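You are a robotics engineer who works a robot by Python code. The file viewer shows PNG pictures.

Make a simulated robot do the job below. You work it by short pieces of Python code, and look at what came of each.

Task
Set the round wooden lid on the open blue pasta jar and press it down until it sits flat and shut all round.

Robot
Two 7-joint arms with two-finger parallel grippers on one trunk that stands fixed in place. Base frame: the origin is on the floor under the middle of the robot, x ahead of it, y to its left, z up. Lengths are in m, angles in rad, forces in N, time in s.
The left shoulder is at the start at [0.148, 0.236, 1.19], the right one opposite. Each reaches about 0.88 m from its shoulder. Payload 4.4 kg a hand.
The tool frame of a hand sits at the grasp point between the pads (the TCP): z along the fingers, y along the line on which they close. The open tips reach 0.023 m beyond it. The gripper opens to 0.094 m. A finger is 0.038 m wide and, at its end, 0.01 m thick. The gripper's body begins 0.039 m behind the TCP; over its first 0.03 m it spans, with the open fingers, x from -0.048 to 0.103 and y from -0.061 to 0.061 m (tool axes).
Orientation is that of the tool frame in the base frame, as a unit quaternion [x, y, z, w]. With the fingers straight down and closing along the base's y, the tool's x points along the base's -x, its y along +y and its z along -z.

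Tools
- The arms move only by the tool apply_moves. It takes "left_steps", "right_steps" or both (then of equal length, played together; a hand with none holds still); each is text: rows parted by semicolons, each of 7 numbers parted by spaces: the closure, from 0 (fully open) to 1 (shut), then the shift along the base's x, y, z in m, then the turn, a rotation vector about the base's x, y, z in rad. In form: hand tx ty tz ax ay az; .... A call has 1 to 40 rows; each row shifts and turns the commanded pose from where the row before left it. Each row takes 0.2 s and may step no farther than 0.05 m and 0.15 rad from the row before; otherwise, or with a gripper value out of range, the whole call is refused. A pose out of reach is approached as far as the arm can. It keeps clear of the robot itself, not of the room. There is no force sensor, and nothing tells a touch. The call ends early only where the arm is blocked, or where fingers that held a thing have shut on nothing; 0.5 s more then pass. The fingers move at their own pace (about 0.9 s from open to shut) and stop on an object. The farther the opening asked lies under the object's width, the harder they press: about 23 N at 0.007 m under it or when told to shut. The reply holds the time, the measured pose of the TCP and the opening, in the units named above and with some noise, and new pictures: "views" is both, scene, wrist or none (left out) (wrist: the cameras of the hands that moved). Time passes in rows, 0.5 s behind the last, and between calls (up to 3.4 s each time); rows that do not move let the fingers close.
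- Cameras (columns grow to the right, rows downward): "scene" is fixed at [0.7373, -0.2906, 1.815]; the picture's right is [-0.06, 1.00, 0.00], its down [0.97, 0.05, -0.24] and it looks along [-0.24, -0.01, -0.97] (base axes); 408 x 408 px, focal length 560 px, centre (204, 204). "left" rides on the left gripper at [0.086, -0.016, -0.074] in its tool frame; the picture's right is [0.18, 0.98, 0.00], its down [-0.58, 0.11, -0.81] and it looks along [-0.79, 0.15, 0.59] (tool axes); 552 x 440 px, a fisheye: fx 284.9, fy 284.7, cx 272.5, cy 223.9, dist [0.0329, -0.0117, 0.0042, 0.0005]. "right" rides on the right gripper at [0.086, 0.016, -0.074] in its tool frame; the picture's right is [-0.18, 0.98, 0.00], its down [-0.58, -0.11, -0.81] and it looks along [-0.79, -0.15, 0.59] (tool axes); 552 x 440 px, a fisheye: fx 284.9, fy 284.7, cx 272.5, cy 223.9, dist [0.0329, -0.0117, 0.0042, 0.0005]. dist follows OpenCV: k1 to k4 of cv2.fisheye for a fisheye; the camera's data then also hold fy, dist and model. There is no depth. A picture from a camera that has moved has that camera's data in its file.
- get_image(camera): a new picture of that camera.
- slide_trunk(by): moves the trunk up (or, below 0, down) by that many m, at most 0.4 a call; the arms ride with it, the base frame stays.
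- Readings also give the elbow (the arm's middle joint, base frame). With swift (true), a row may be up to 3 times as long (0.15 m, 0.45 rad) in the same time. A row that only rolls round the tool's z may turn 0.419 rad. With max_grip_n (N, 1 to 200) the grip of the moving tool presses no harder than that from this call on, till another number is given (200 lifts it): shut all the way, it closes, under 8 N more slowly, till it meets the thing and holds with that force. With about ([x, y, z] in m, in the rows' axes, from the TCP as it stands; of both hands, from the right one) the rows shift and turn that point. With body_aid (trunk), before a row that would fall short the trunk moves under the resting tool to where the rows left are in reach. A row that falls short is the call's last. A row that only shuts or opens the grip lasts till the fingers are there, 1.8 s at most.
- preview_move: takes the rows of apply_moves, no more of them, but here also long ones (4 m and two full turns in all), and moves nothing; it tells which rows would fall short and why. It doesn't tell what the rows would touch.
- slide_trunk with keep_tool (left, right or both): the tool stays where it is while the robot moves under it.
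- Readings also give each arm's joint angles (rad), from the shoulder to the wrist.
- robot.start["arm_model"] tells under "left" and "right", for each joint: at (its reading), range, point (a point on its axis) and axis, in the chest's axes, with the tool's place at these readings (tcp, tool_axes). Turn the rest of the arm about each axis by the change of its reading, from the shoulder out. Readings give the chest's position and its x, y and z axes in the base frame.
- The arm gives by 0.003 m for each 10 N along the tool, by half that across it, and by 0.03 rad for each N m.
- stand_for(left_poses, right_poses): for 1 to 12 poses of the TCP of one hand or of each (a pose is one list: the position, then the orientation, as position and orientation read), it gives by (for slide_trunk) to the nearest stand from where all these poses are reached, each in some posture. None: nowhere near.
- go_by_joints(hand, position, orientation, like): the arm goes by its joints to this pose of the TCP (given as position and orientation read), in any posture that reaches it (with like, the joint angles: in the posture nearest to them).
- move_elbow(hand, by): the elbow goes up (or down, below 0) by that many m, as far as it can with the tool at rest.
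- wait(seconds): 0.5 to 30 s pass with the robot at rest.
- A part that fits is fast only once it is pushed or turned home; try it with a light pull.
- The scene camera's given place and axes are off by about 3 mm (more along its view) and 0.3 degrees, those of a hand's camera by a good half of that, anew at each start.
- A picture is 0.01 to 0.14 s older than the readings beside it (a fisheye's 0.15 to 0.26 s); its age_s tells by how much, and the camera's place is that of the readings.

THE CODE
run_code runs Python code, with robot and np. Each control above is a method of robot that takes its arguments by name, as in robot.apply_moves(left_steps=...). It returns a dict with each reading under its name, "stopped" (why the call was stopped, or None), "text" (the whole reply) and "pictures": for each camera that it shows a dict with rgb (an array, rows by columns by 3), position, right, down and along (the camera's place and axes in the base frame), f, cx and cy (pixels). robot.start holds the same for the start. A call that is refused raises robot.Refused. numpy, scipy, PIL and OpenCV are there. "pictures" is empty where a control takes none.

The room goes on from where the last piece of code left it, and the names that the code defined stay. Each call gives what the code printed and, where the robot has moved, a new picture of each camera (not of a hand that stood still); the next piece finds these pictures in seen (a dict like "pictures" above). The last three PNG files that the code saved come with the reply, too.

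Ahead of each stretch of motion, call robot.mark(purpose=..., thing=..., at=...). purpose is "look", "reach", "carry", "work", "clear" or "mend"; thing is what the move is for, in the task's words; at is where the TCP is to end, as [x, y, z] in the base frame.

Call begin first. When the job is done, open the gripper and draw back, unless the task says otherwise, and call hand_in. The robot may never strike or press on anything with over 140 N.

Request:
begin()

```text
The code runs in /workdir/runs/start0.
time: 0.0
left_position: [0.4553, -0.0599, 1.2105]
left_orientation: [0.0, 1.0, -0.001, 0.0]
left_width: 0.0938
left_joint angles: [1.993, 0.604, -0.977, 1.925, -1.244, 1.819, -1.312]
left_elbow: [0.5099, 0.269, 1.2771]
right_position: [0.3238, -0.3851, 1.2539]
right_orientation: [-0.001, 1.0, 0.0, 0.0]
right_width: 0.0939
right_joint angles: [-0.466, 1.686, 1.52, 2.3, -0.871, 2.011, -2.231]
right_elbow: [0.1162, -0.6093, 1.2522]
trunk travel left (down, up): [-0.18, 0.208]
chest position: [0.102, 0.0004, 1.1723]
chest axes: [[0.9619, 0.0002, -0.2734], [-0.0002, 1.0, 0.0], [0.2734, 0.0001, 0.9619]]
at 0 s; pictures: scene, right, left
```

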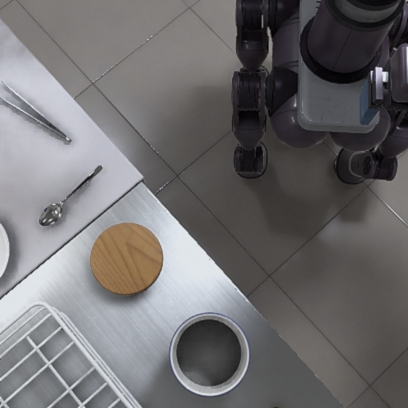

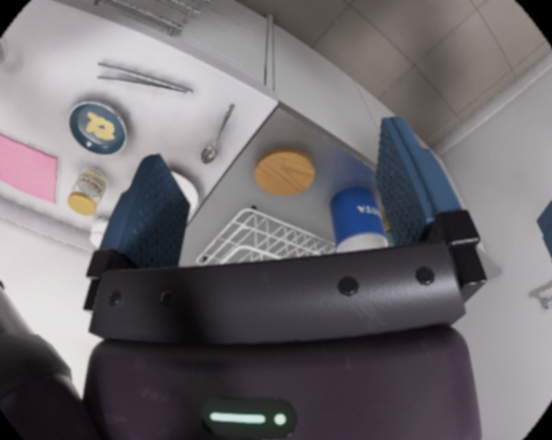

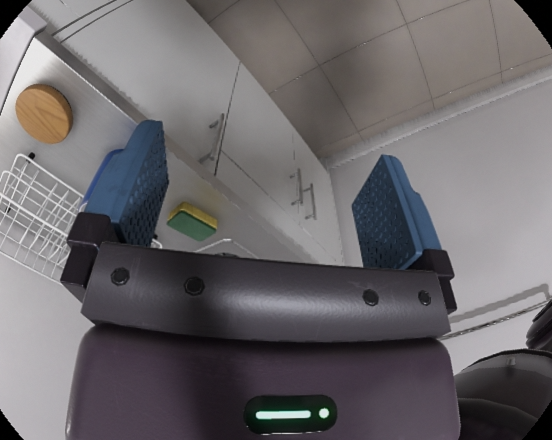

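```python
from PIL import Image
import cv2
print(robot.start.keys())
P=robot.start['pictures']
for k,p in P.items():
    print(k,{a:b for a,b in p.items() if a!='rgb'})
print(robot.start['arm_model'])
def crop(p,box,s,name):
    im=Image.fromarray(p['rgb']).crop(box)
    im=im.resize((im.width*s,im.height*s),Image.BICUBIC); im.save(name)
crop(P['scene'],(70,200,270,408),5,'a.png')
crop(P['right'],(230,125,410,265),6,'b.png')
crop(P['left'],(0,60,180,260),5,'c.png')
```

```text
dict_keys(['stopped', 'text', 'time', 'left_position', 'left_orientation', 'left_width', 'left_joint angles', 'left_elbow', 'right_position', 'right_orientation', 'right_width', 'right_joint angles', 'right_elbow', 'trunk travel left (down, up)', 'chest position', 'chest axes', 'pictures', 'arm_model'])
scene {'position': array([ 0.7373, -0.2906,  1.815 ]), 'right': array([-0.0563,  0.9984,  0.    ]), 'down': array([ 0.9698,  0.0547, -0.2379]), 'along': array([-0.2375, -0.0134, -0.9713]), 'f': 560.5, 'cx': 204.0, 'cy': 204.0, 'age_s': 0.09}
right {'position': array([ 0.2374, -0.3695,  1.33  ]), 'right': array([ 1.826e-01,  9.832e-01, -1.000e-04]), 'down': array([ 0.5816, -0.1079,  0.8063]), 'along': array([ 0.7927, -0.1473, -0.5916]), 'f': 284.9, 'cx': 272.5, 'cy': 223.9, 'fy': 284.7, 'dist': array([ 0.0329, -0.0117,  0.0042,  0.0005]), 'model': 'fisheye', 'age_s': 0.248}
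left {'position': array([ 0.3687, -0.0767,  1.2848]), 'right': array([-0.1855,  0.9826,  0.0011]), 'down': array([0.5811, 0.1088, 0.8065]), 'along': array([ 0.7924,  0.1503, -0.5912]), 'f': 284.9, 'cx': 272.5, 'cy': 223.9, 'fy': 284.7, 'dist': array([ 0.0329, -0.0117,  0.0042,  0.0005]), 'model': 'fisheye', 'age_s': 0.209}
{'left': {'at': [1.99369, 0.60336, -0.97773, 1.9251, -1.2439, 1.81811, -1.31214], 'range': [[-1.15192, 2.96706], [-0.40143, 2.56563], [-2.56563, 2.56563], [0.03491, 2.51327], [-2.86234, 2.86234], [-2.00713, 2.00713], [-3.00197, 3.00197]], 'point': [[0.02, 0.1708, 0.0], [0.0399, 0.2357, 0.0294], [0.1377, 0.2547, 0.0814], [0.3656, 0.2695, 0.2137], [0.3577, 0.1606, 0.2499], [0.286, -0.0597, 0.2893], [0.301, -0.0597, 0.2364]], 'axis': [[0.0, -0.9553, -0.2955], [-0.4104, -0.2695, 0.8712], [-0.8703, -0.1696, -0.4625], [0.4926, -0.3063, -0.8146], [0.3051, 0.9374, -0.168], [0.93, -0.2554, 0.2642], [-0.2733, 0.0001, 0.9619]], 'slides': [False, False, False, False, False, False, False], 'tcp': [0.3303, -0.0597, 0.1335], 'tool_axes': [[-0.9619, -0.0004, -0.2733], [-0.0004, 1.0, -0.0002], [0.2733, -0.0001, -0.9619]]}, 'right': {'at': [-0.4653, 1.68564, 1.52018, 2.29999, -0.87144, 2.00992, -2.2314], 'range': [[-1.15192, 2.96706], [-0.40143, 2.56563], [-2.56563, 2.56563], [0.03491, 2.51327], [-2.86234, 2.86234], [-2.00713, 2.00713], [-3.00197, 3.00197]], 'point': [[0.02, -0.1708, 0.0], [0.0102, -0.2441, 0.0022], [0.0009, -0.355, 0.0172], [-0.0053, -0.6114, 0.0797], [0.0491, -0.554, 0.1632], [0.1472, -0.3859, 0.295], [0.1622, -0.3859, 0.2421]], 'axis': [[0.0, -0.9553, 0.2955], [-0.8937, 0.1326, 0.4287], [-0.0826, -0.9876, 0.1333], [-0.8702, 0.1367, 0.4734], [0.4172, 0.7154, 0.5605], [-0.7607, 0.6123, -0.2153], [0.2726, 0.0004, -0.9621]], 'slides': [False, False, False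, False, False, False, False], 'tcp': [0.1913, -0.3858, 0.1391], 'tool_axes': [[-0.9621, -0.0016, -0.2726], [-0.0016, 1.0, 0.0], [0.2726, 0.0004, -0.9621]]}}
at 0 s; pictures: a.png, b.png, c.png
```

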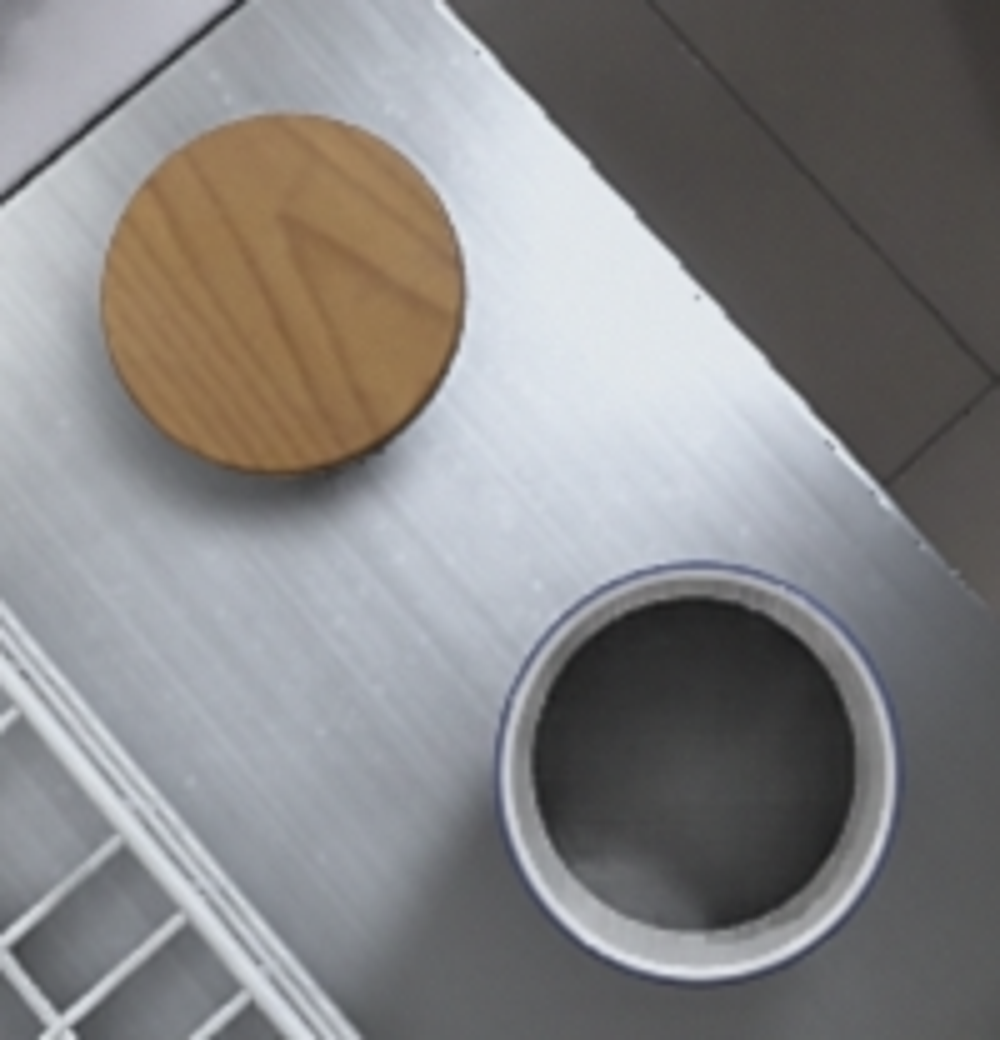

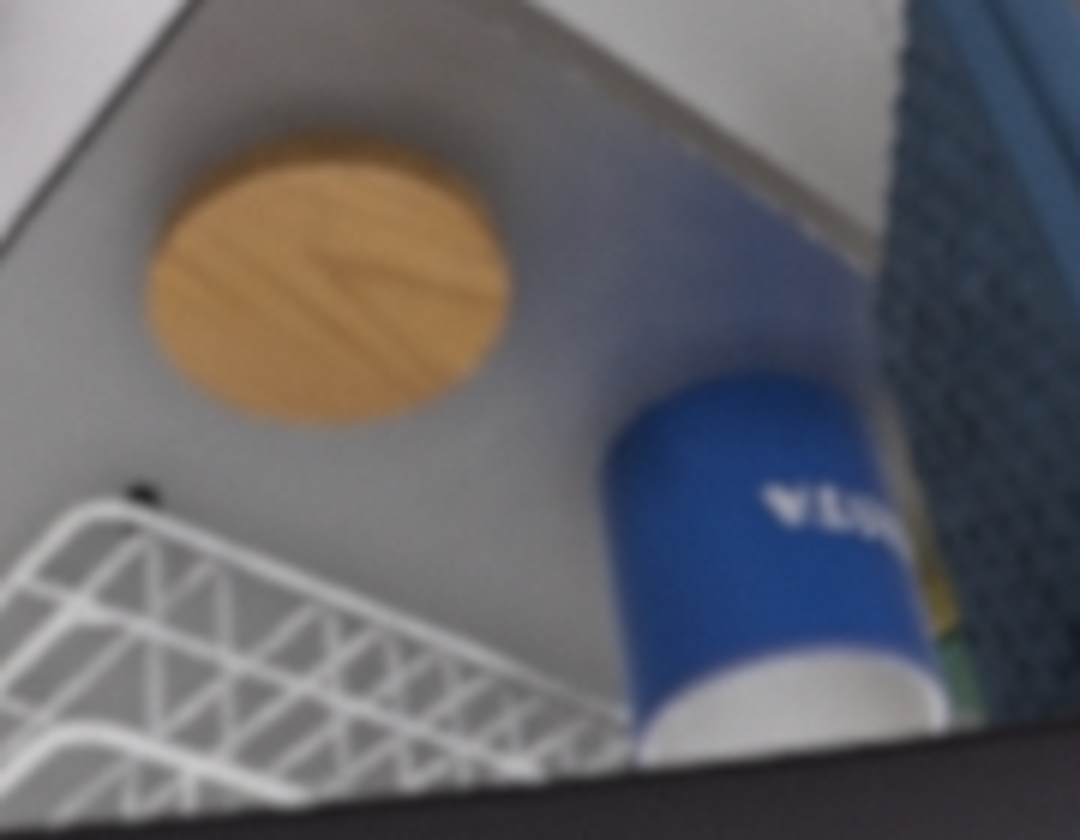

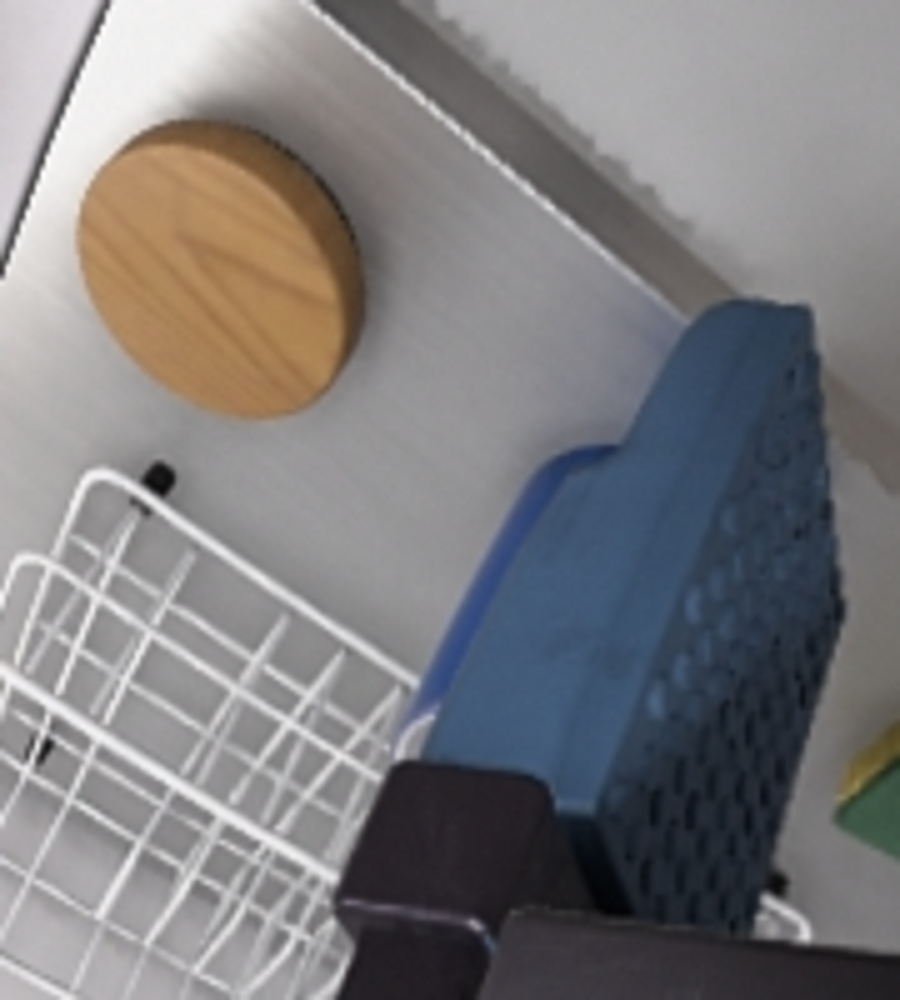

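```python
from scipy.optimize import least_squares
from scipy.spatial.transform import Rotation as R
def axes(p): return np.array([p['right'],p['down'],p['along']])
def ray(p,uv):
    uv=np.atleast_2d(np.array(uv,float))
    x=(uv[:,0]-p['cx'])/p['f']; y=(uv[:,1]-p['cy'])/p.get('fy',p['f'])
    if p.get('model')=='fisheye':
        td=np.hypot(x,y); t=td.copy(); k=p['dist']
        for i in range(30): t=td/(1+k[0]*t**2+k[1]*t**4+k[2]*t**6+k[3]*t**8)
        d=np.c_[np.sin(t)*x/td,np.sin(t)*y/td,np.cos(t)]
    else:
        d=np.c_[x,y,np.ones_like(x)]
    d=d@axes(p); return d/np.linalg.norm(d,axis=1)[:,None]
def proj(p,X):
    c=(np.atleast_2d(X)-p['position'])@axes(p).T
    if p.get('model')=='fisheye':
        r=np.hypot(c[:,0],c[:,1]); t=np.arctan2(r,c[:,2]); k=p['dist']
        td=t*(1+k[0]*t**2+k[1]*t**4+k[2]*t**6+k[3]*t**8)
        x=td*c[:,0]/r;y=td*c[:,1]/r
    else: x=c[:,0]/c[:,2];y=c[:,1]/c[:,2]
    return np.c_[x*p['f']+p['cx'],y*p.get('fy',p['f'])+p['cy']]
def tri(obs):
    A=np.zeros((3,3));b=np.zeros(3)
    for p,uv in obs:
        d=ray(p,uv)[0];M=np.eye(3)-np.outer(d,d);A+=M;b+=M@p['position']
    X=np.linalg.solve(A,b)
    return X,[np.round(proj(p,X)[0]-uv,1) for p,uv in obs]
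def onz(p,uv,z):
    d=ray(p,uv); return p['position']+d*((z-p['position'][2])/d[:,2])[:,None]
np.set_printoptions(precision=4,suppress=True)
S,Rr,L=P['scene'],P['right'],P['left']
cs=lambda x,y:(70+x/5,200+y/5); cr=lambda x,y:(230+x/6,125+y/6); cl=lambda x,y:(x/5,60+y/5)
print('grain tip',tri([(S,cs(283,215)),(Rr,cr(312,258)),(L,cl(178,236))]))
print('corner',tri([(S,(143,179)),(Rr,(279,102)),(L,(35,35))]))
print('foot',tri([(Rr,cr(143,495)),(L,cl(160,475))]))
for k in P:
    im=Image.fromarray(P[k]['rgb']); im.resize((im.width*3,im.height*3),Image.BICUBIC).save(k+'.png')
```

```text
grain tip (array([ 0.593 , -0.4197,  0.9385]), [array([ 1.1, -0.2]), array([-1.1,  0. ]), array([0.2, 0.4])])
corner (array([ 0.4773, -0.406 ,  0.9064]), [array([ 1.4, -0. ]), array([-1.7,  2.3]), array([ 0.8, -2.1])])
foot (array([ 0.7209, -0.5026,  0.9167]), [array([-0. , -0.1]), array([-0. ,  0.1])])
at 0 s; pictures: scene.png, right.png, left.png
```

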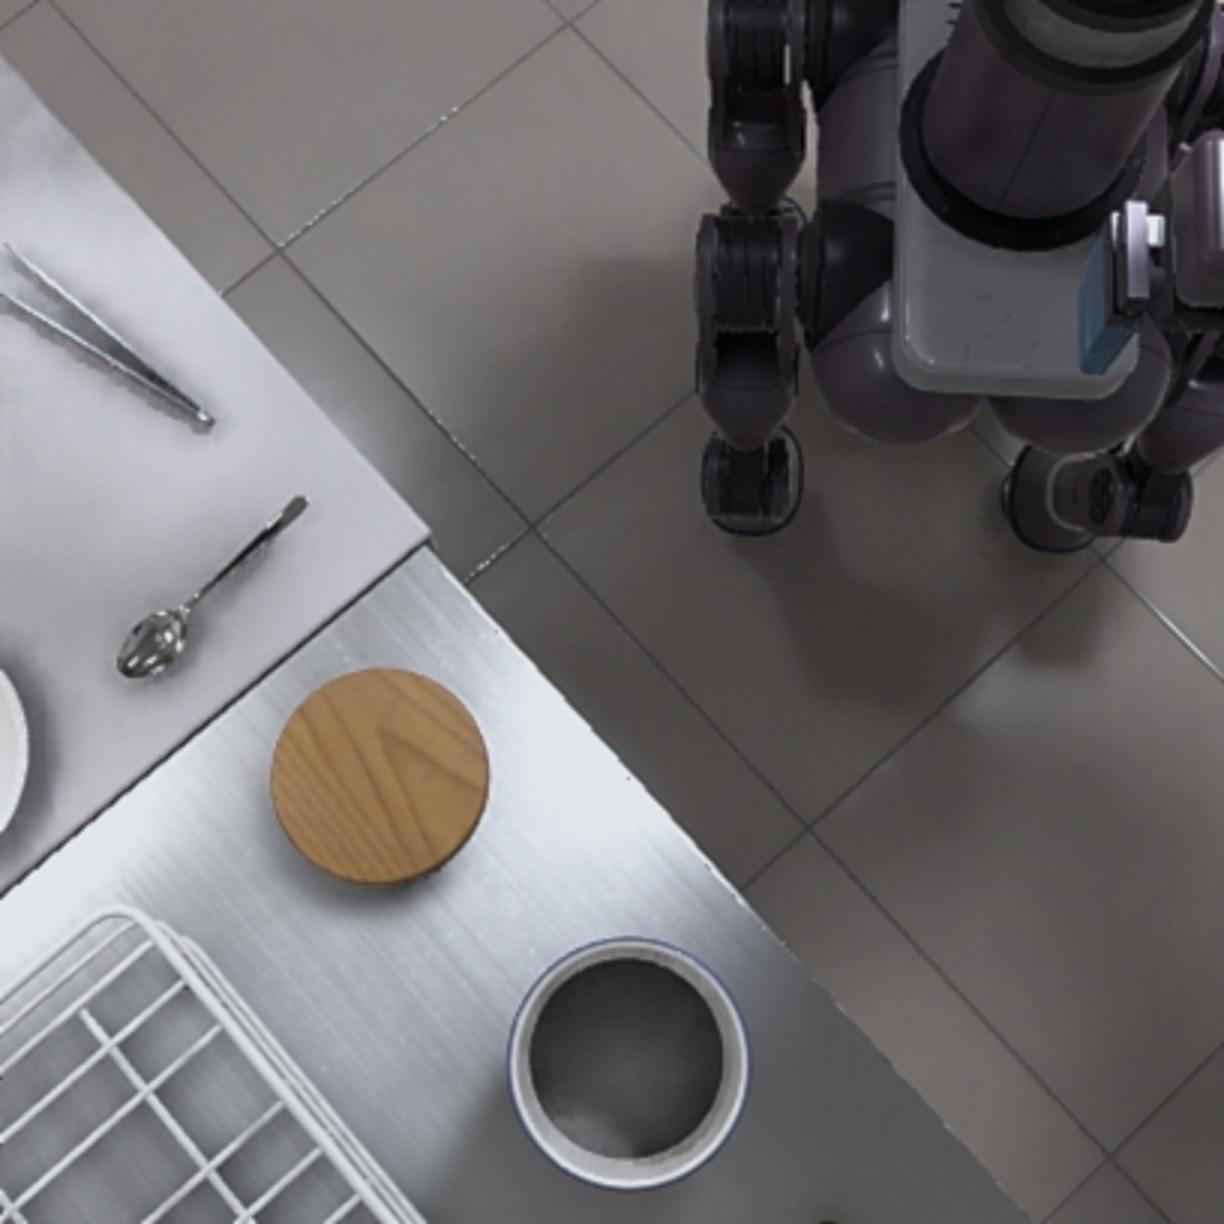

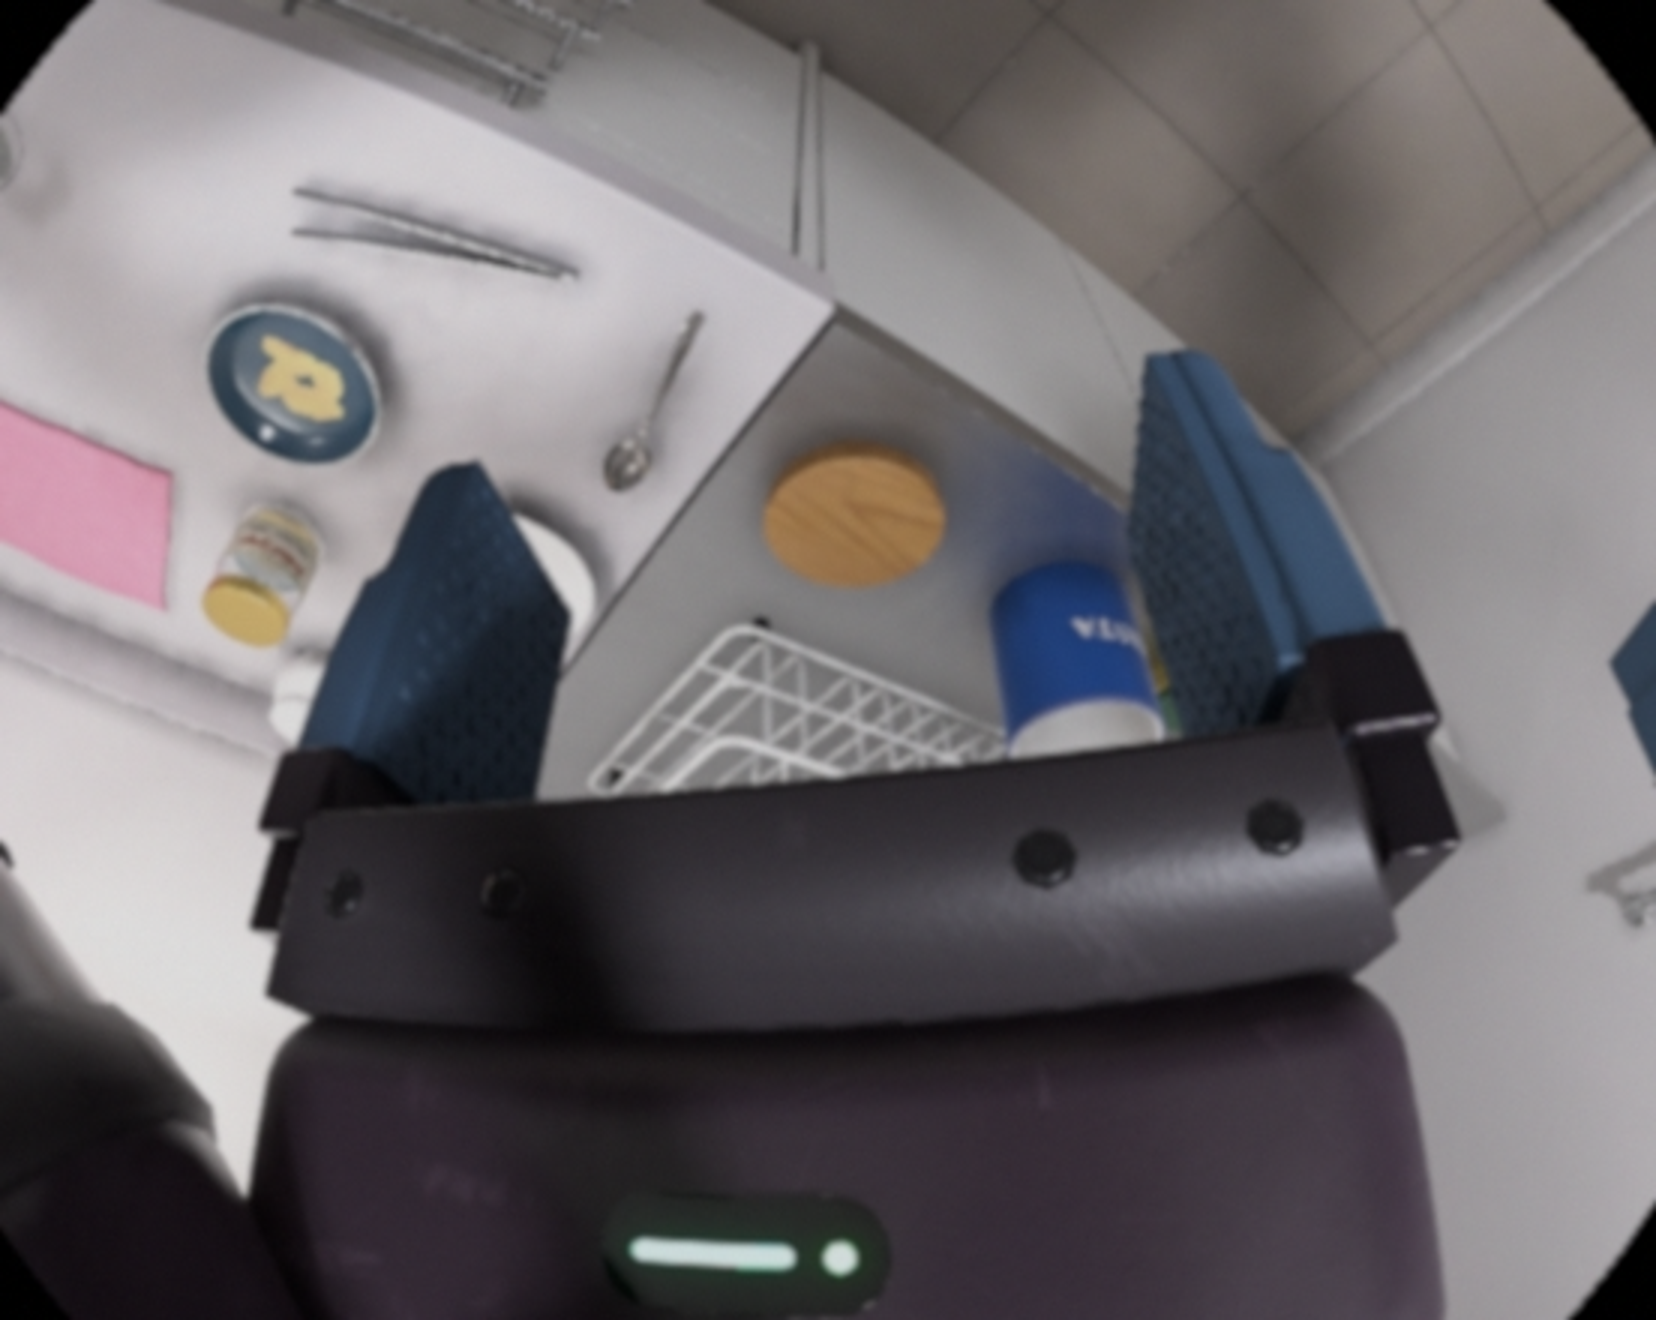

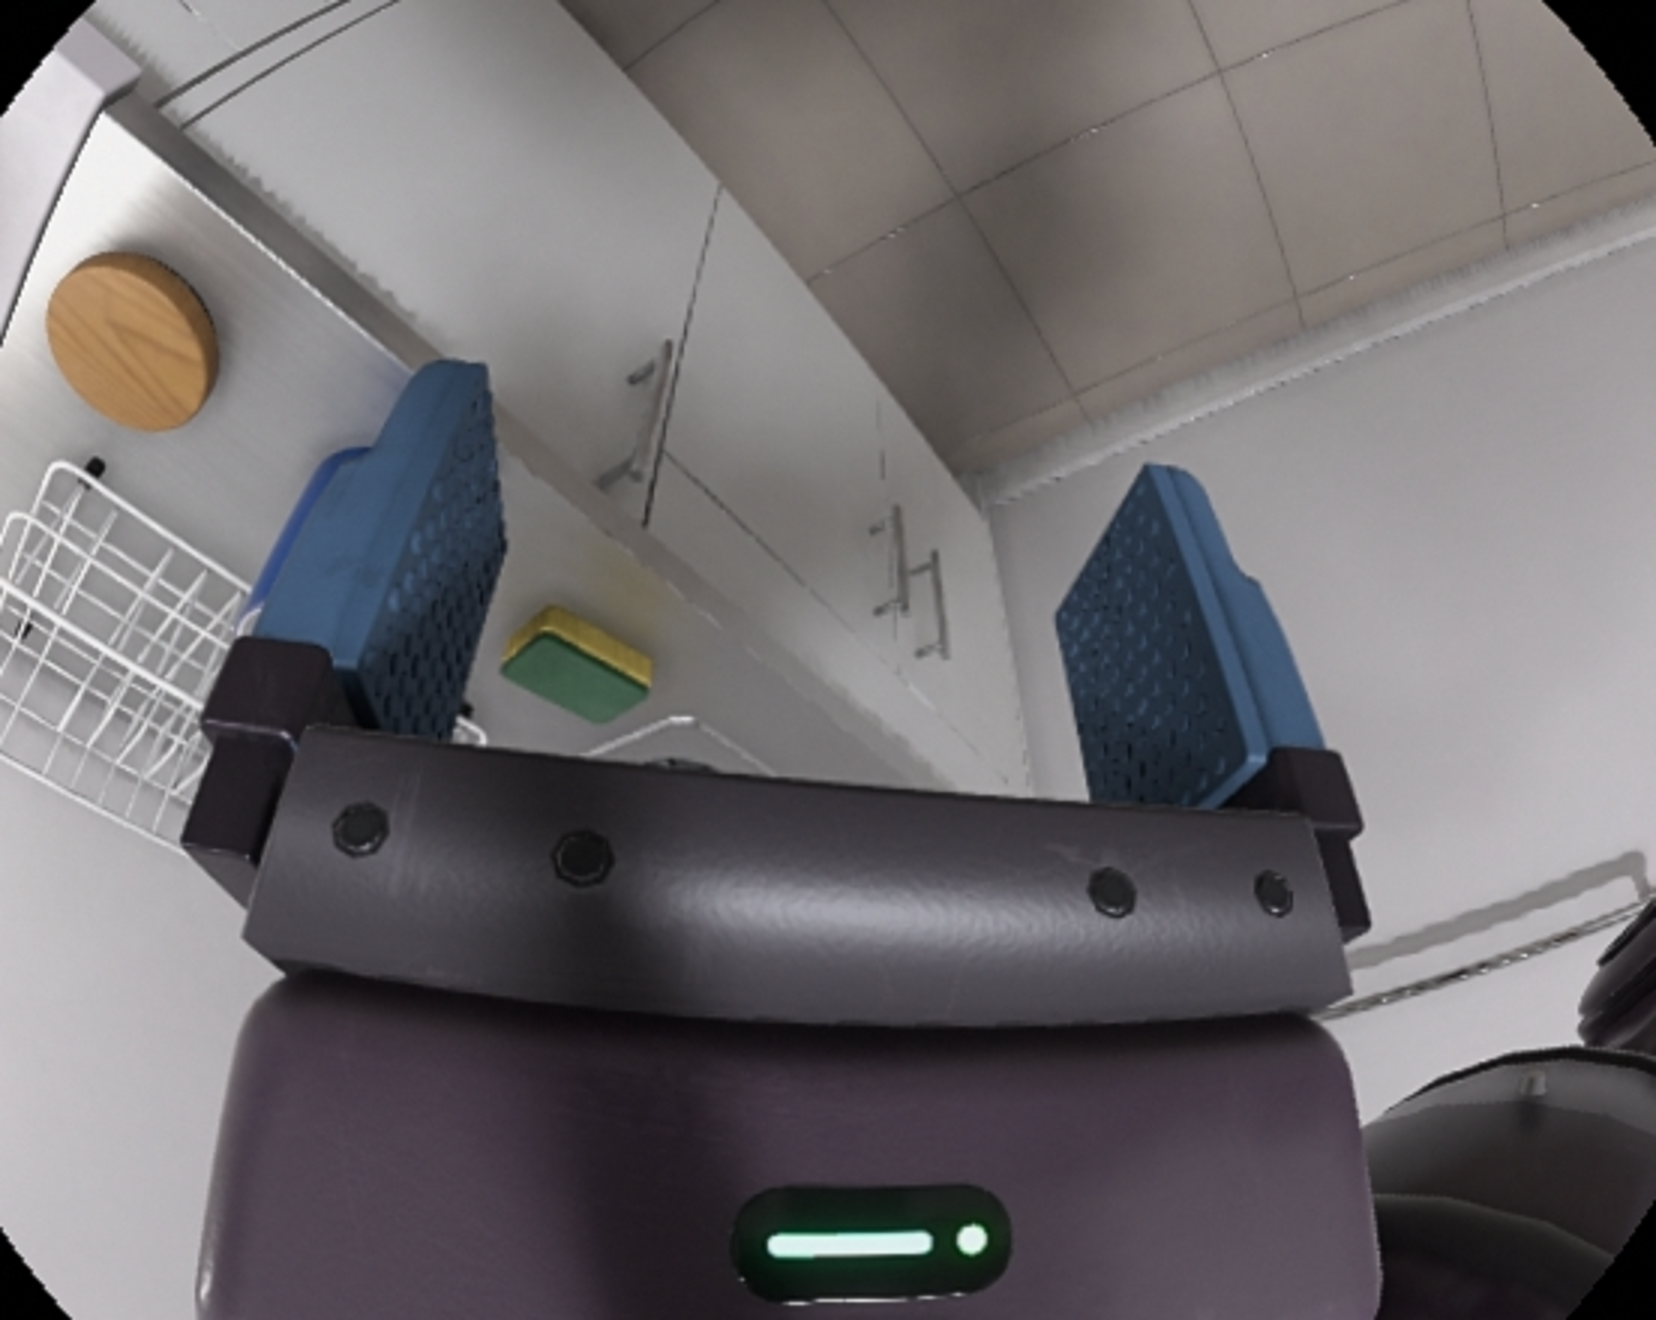

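```python
g=robot.get_image(camera='scene'); print(g.keys(), g['text'])
def avg(cam,n=6):
    ps=[robot.get_image(camera=cam)['pictures'][cam] for i in range(n)]
    p=dict(ps[0]); p['rgb']=np.mean([q['rgb'] for q in ps],0).round().astype(np.uint8)
    for k in ['position','right','down','along']: p[k]=np.mean([q[k] for q in ps],0)
    return p
S0,R0,L0=avg('scene'),avg('right'),avg('left')
print(R0['position'],L0['position'])
crop(L0,(5,72,90,155),12,'a.png')
crop(R0,(240,135,330,205),12,'b.png')
crop(S0,(80,212,175,307),11,'c.png')
```

```text
dict_keys(['stopped', 'text', 'taken', 'pictures']) taken
[ 0.2374 -0.3695  1.33  ] [ 0.3687 -0.0767  1.2848]
at 0 s; pictures: a.png, b.png, c.png
```

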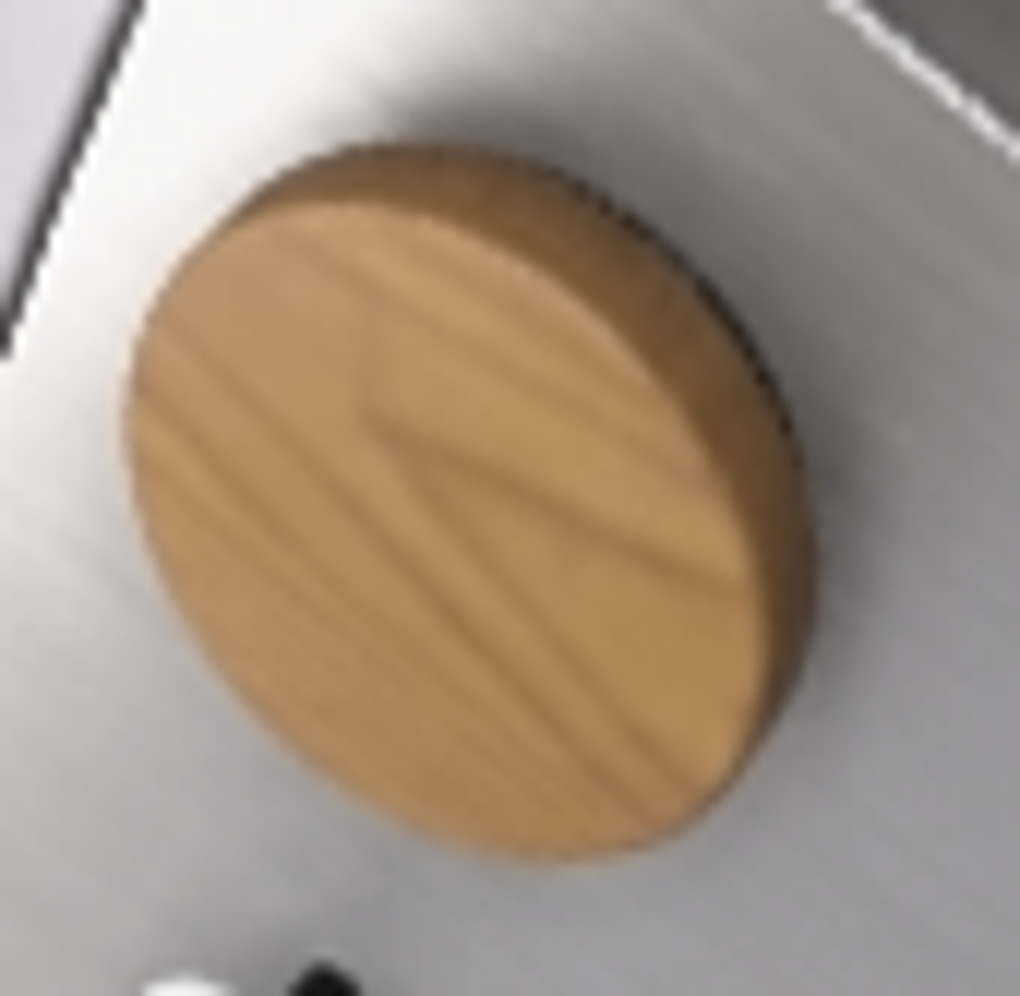

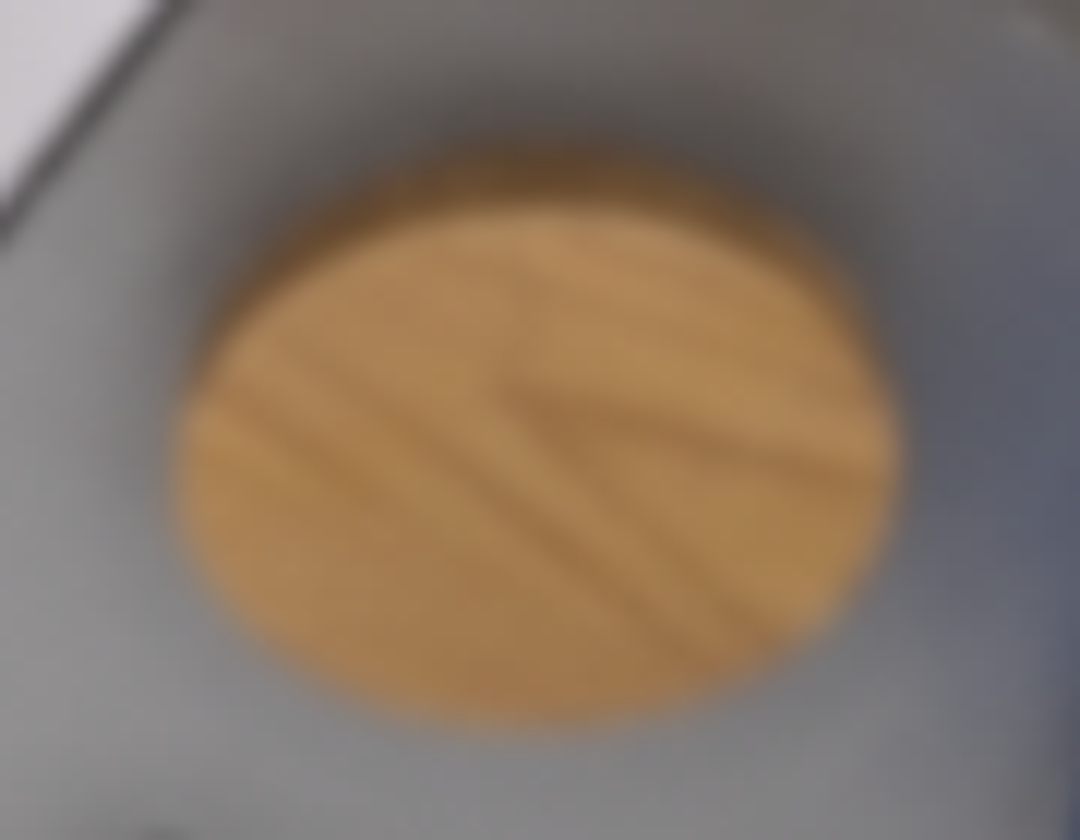

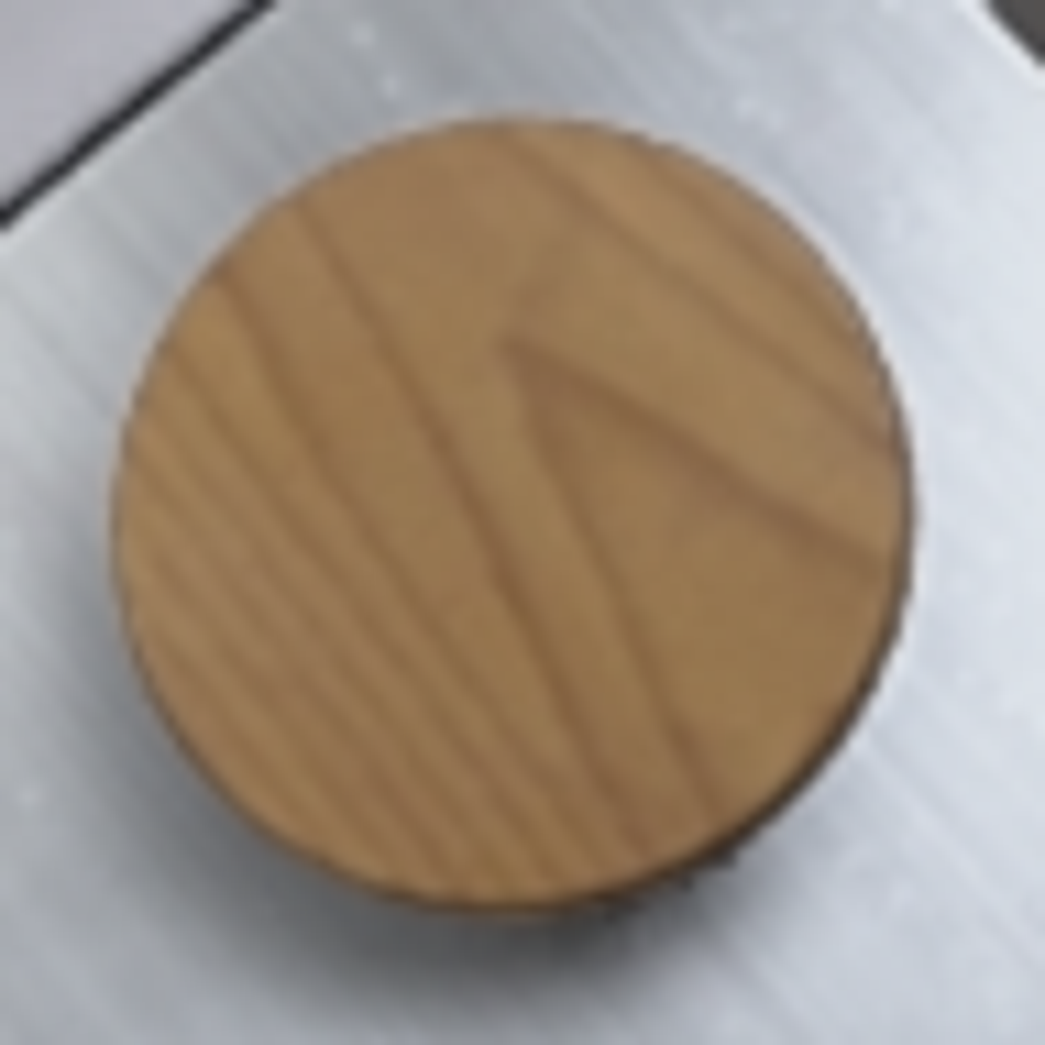

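```python
def cv_(pts,x0,y0,s): return np.array(pts,float)/s+[x0,y0]
Ltop=cv_([(125,430),(140,340),(185,265),(250,217),(330,202),(420,212),(500,248),(600,325),(690,430),(745,540),(763,650),(740,765),(680,830),(550,863),(420,835),(300,760),(200,640),(145,530)],5,72,12)
Lbot=cv_([(330,155),(420,143),(520,162),(600,212),(680,285),(750,380),(795,470),(815,570)],5,72,12)
Lplug=cv_([(620,208),(690,268),(750,345),(785,410)],5,72,12)
Rtop=cv_([(172,470),(210,360),(320,262),(430,215),(550,200),(670,220),(780,272),(860,360),(903,460),(860,585),(760,670),(650,720),(540,732),(400,715),(270,645),(200,560)],240,135,12)
Rbot=cv_([(350,190),(450,148),(550,135),(650,148),(750,190)],240,135,12)
Stop=cv_([(113,520),(145,375),(230,250),(360,157),(520,118),(680,155),(800,245),(875,370),(900,510),(865,665),(780,790),(660,868),(500,902),(340,868),(220,785),(145,665)],80,212,11)
def cres(p,uv,c,r):
    X=onz(p,uv,c[2]); return np.linalg.norm(X[:,:2]-c[:2],axis=1)-r
f=least_squares(lambda v:np.r_[cres(S0,Stop,v[:3],v[3]),cres(L0,Ltop,v[:3],v[3]),cres(R0,Rtop,v[:3],v[3])],[.6,-.42,.94,.057]); print('lid',f.x,f.fun.std()); lid=f.x
for p,uv in((S0,Stop),(L0,Ltop),(R0,Rtop)):
    g=least_squares(lambda v:cres(p,uv,np.r_[v[:2],lid[2]],v[2]),[.6,-.42,.057]); print(g.x,g.fun.std())
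    if p is L0:
        print('bot',least_squares(lambda v:cres(p,Lbot,np.r_[g.x[:2],v[0]],g.x[2]),[.92]).x)
        for r in(.046,.048,.05,.052): print('plug',r,least_squares(lambda v:cres(p,Lplug,np.r_[g.x[:2],v[0]],r),[.92]).x)
    if p is R0: print('bot',least_squares(lambda v:cres(p,Rbot,np.r_[g.x[:2],v[0]],g.x[2]),[.92]).x)
crop(S0,(160,305,260,405),10,'a.png')
crop(R0,(320,175,400,260),12,'b.png')
crop(L0,(60,130,140,230),10,'c.png')
```

```text
lid [ 0.6163 -0.4183  0.9358  0.0571] 0.0015858703836374912
[ 0.6169 -0.4203  0.0563] 0.0003124953815151252
[ 0.616  -0.4186  0.0568] 0.0004364264849152776
bot [0.9204]
plug 0.046 [0.9061]
plug 0.048 [0.9083]
plug 0.05 [0.9104]
plug 0.052 [0.9125]
[ 0.6162 -0.4159  0.0582] 0.0007752207328590632
bot [0.9199]
at 0 s; pictures: a.png, b.png, c.png
```

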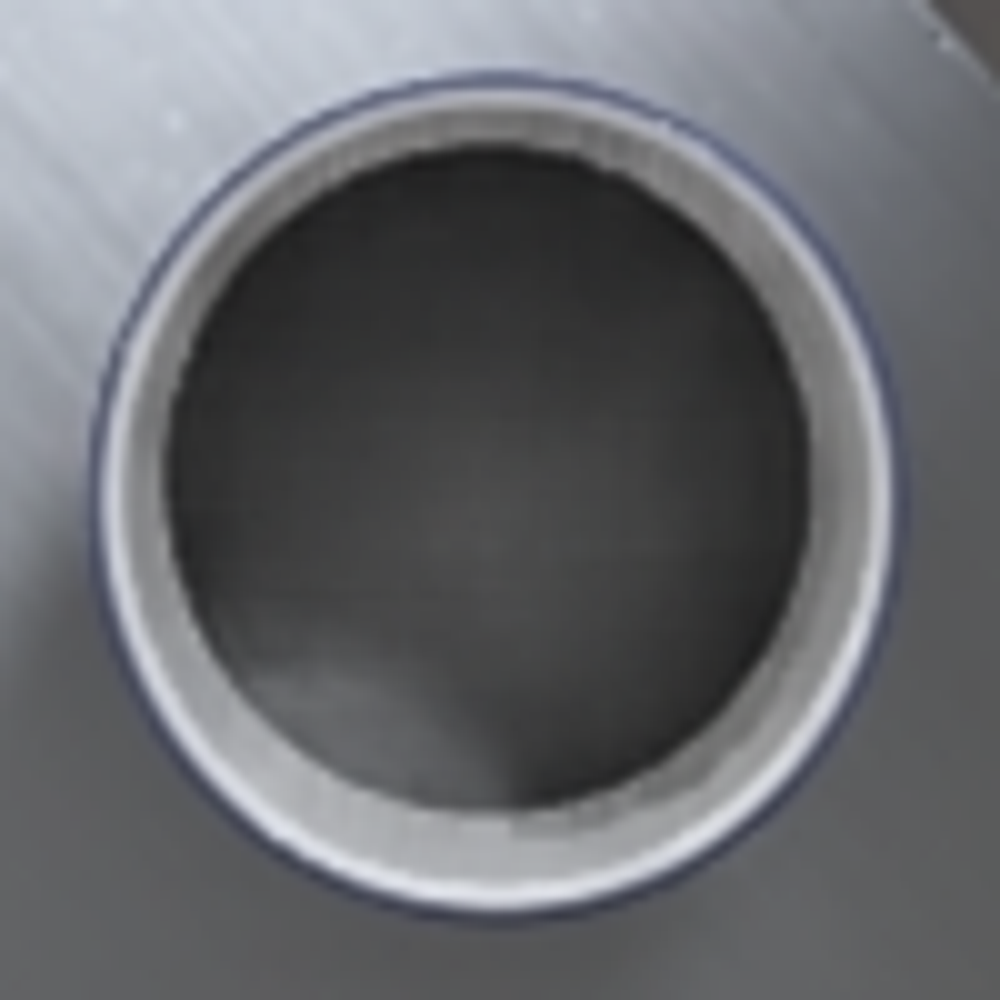

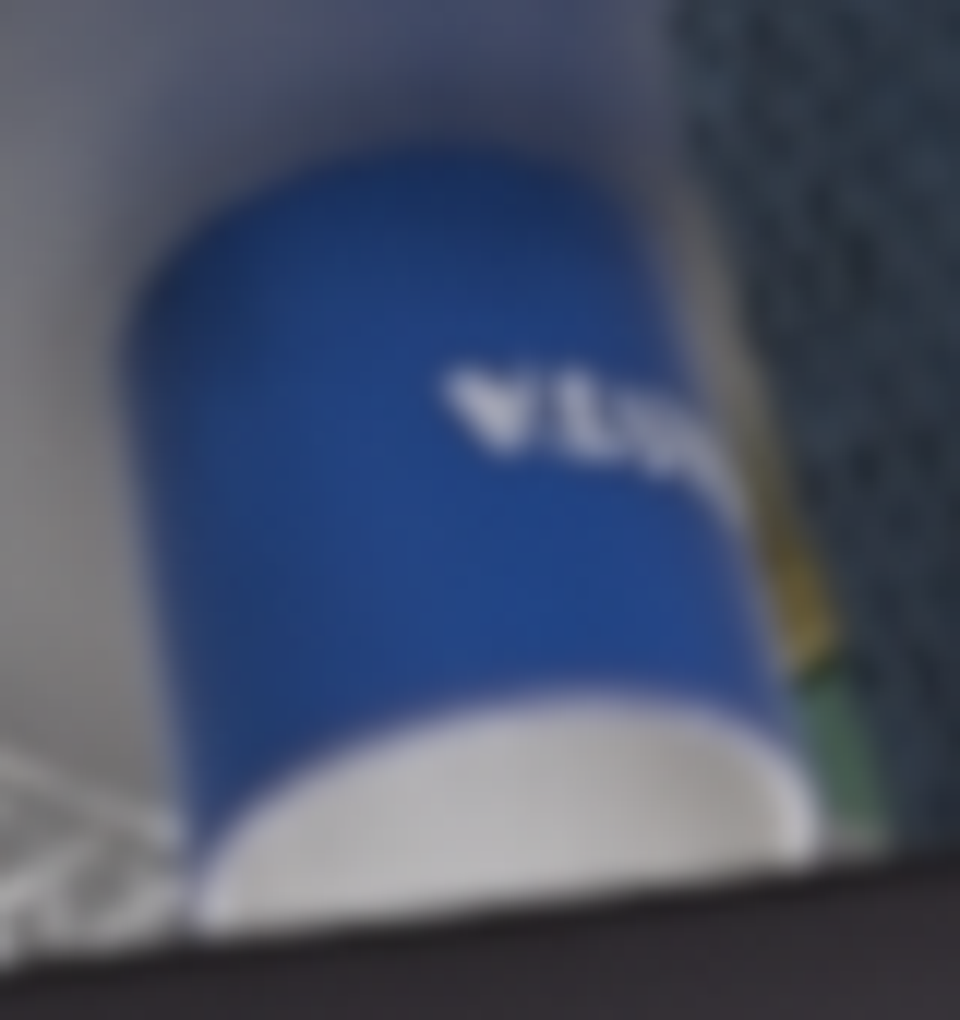

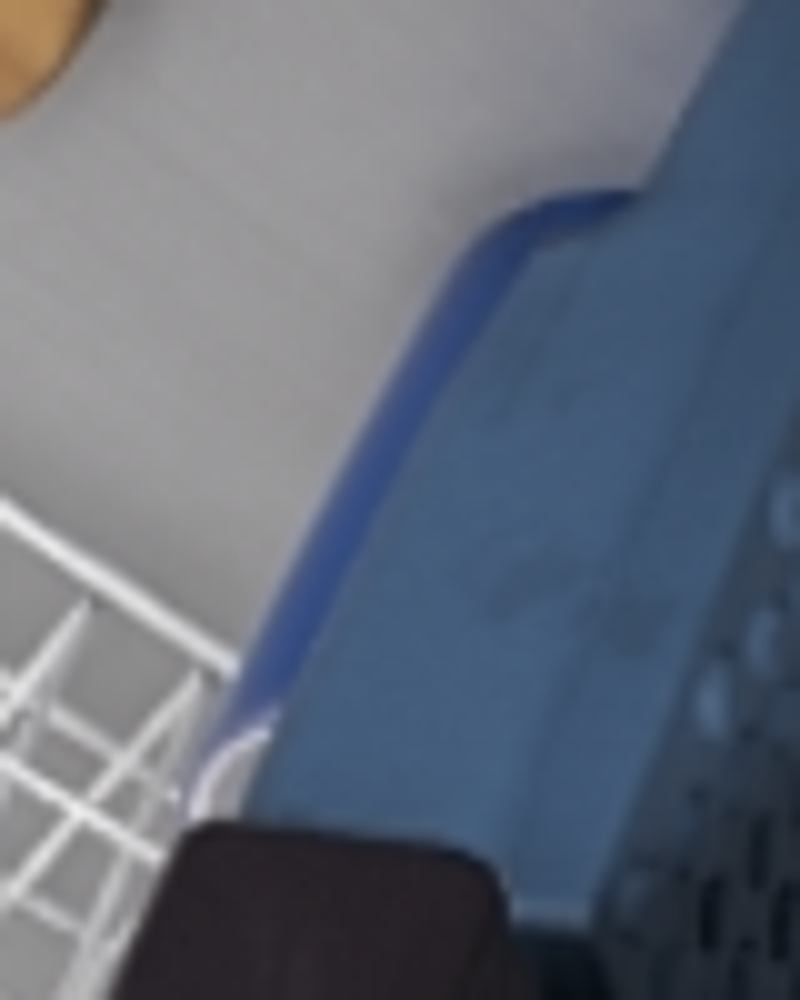

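```python
SJo=cv_([(88,495),(210,195),(495,70),(785,192),(908,495),(790,800),(497,928),(205,800)],160,305,10)
SJw=cv_([(105,495),(222,208),(495,88),(772,207),(892,495),(777,787),(497,911),(218,787)],160,305,10)
SJb=cv_([(165,480),(488,145),(812,480),(490,812)],160,305,10)
RJw=cv_([(200,900),(250,825),(340,760),(450,712),(580,690),(700,705),(780,755),(820,820)],320,175,12)
RJb=cv_([(130,320),(190,240),(300,175),(440,140),(560,158),(620,200)],320,175,12)
LJw=cv_([(190,800),(205,770),(235,742),(270,725)],60,130,10)
LJb=cv_([(480,238),(520,208),(570,193),(630,190)],60,130,10)
f=least_squares(lambda v:np.r_[cres(S0,SJw,v[:3],v[3]),cres(R0,RJw,v[:3],v[3])*.6,cres(L0,LJw,v[:3],v[3])*.6],[.75,-.28,1.07,.053]); print('jar white',f.x,f.fun); jar=f.x
print('outer',least_squares(lambda v:cres(S0,SJo,np.r_[v[:2],jar[2]],v[2]),[.75,-.28,.053]).x)
print('bottom inside',least_squares(lambda v:cres(S0,SJb,np.r_[v[:2],.914],v[2]),[.75,-.28,.053]).x)
for p,uv in((R0,RJb),(L0,LJb)): print('base',least_squares(lambda v:cres(p,uv,np.r_[jar[:2],v[0]],.052),[.91]).x)
Se=np.array([(430,548),(500,633),(630,778),(745,905),(836,1003),(1025,1218)])/3
Le=np.array([(105,111),(200,194),(300,277),(400,362)])/3
Re=np.array([(840,323),(950,392),(1050,457),(1120,508)])/3
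for z in(.9,.905,.91,.915):
    E=onz(S0,Se,z); d=E[-1]-E[0]; d/=np.linalg.norm(d); n=np.array([d[1],-d[0],0])
    print(z,d,n,E@n,onz(L0,Le,z)@n,onz(R0,Re,z)@n, lid[:3]@n, jar[:3]@n)
# rack
print('rack',tri([(S0,(118/3,910/3)),(R0,(735/3,742/3))]),tri([(L0,cl(95,470)),(R0,cr(100,505))]),tri([(L0,cl(25,557)),(R0,cr(80,607))]))
print(onz(S0,np.array([(0,1000),(118,910),(150,925),(385,1220)])/3,1.03))
```

```text
jar white [ 0.7534 -0.2801  1.0319  0.0537] [ 0.0011  0.0004 -0.0004 -0.002  -0.0022 -0.0015  0.0004  0.0011 -0.0021
 -0.0028 -0.0018  0.0004  0.0019  0.0022  0.0019  0.0037  0.0007  0.0004
  0.0002  0.0002]
outer [ 0.7537 -0.2818  0.0556]
bottom inside [ 0.7537 -0.2821  0.0502]
base [0.9087]
base [0.905]
0.9 [0.7122 0.7019 0.    ] [ 0.7019 -0.7122  0.    ] [0.6291 0.6314 0.6308 0.6299 0.6283 0.6291] [0.6365 0.6369 0.6355 0.6355] [0.6299 0.63   0.6288 0.6297] 0.7305534500775395 0.7283547662302842
0.905 [0.7122 0.7019 0.    ] [ 0.7019 -0.7122  0.    ] [0.6296 0.6319 0.6314 0.6304 0.6289 0.6296] [0.6323 0.6327 0.6313 0.6313] [0.6276 0.6277 0.6265 0.6274] 0.7305534500775396 0.7283547662302842
0.91 [0.7122 0.7019 0.    ] [ 0.7019 -0.7122  0.    ] [0.6301 0.6324 0.6319 0.6309 0.6294 0.6301] [0.6281 0.6285 0.6272 0.6271] [0.6253 0.6254 0.6242 0.625 ] 0.7305534500775396 0.7283547662302842
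0.915 [0.7122 0.7019 0.    ] [ 0.7019 -0.7122  0.    ] [0.6307 0.6329 0.6324 0.6315 0.6299 0.6307] [0.6239 0.6243 0.623  0.623 ] [0.623  0.623  0.6219 0.6227] 0.7305534500775396 0.7283547662302842
rack (array([ 0.7   , -0.5148,  1.0358]), [array([2.9, 0.5]), array([-1.9,  0.5])]) (array([ 0.698 , -0.5122,  0.9389]), [array([ 0., -0.]), array([-0., -0.])]) (array([ 0.6974, -0.5166,  0.9857]), [array([ 0.2, -0.6]), array([-0. ,  0.5])])
[[ 0.7425 -0.5692  1.03  ]
 [ 0.6993 -0.5207  1.03  ]
 [ 0.7052 -0.5051  1.03  ]
 [ 0.827  -0.3859  1.03  ]]
at 0 s; pictures: none, as the robot has not moved
```

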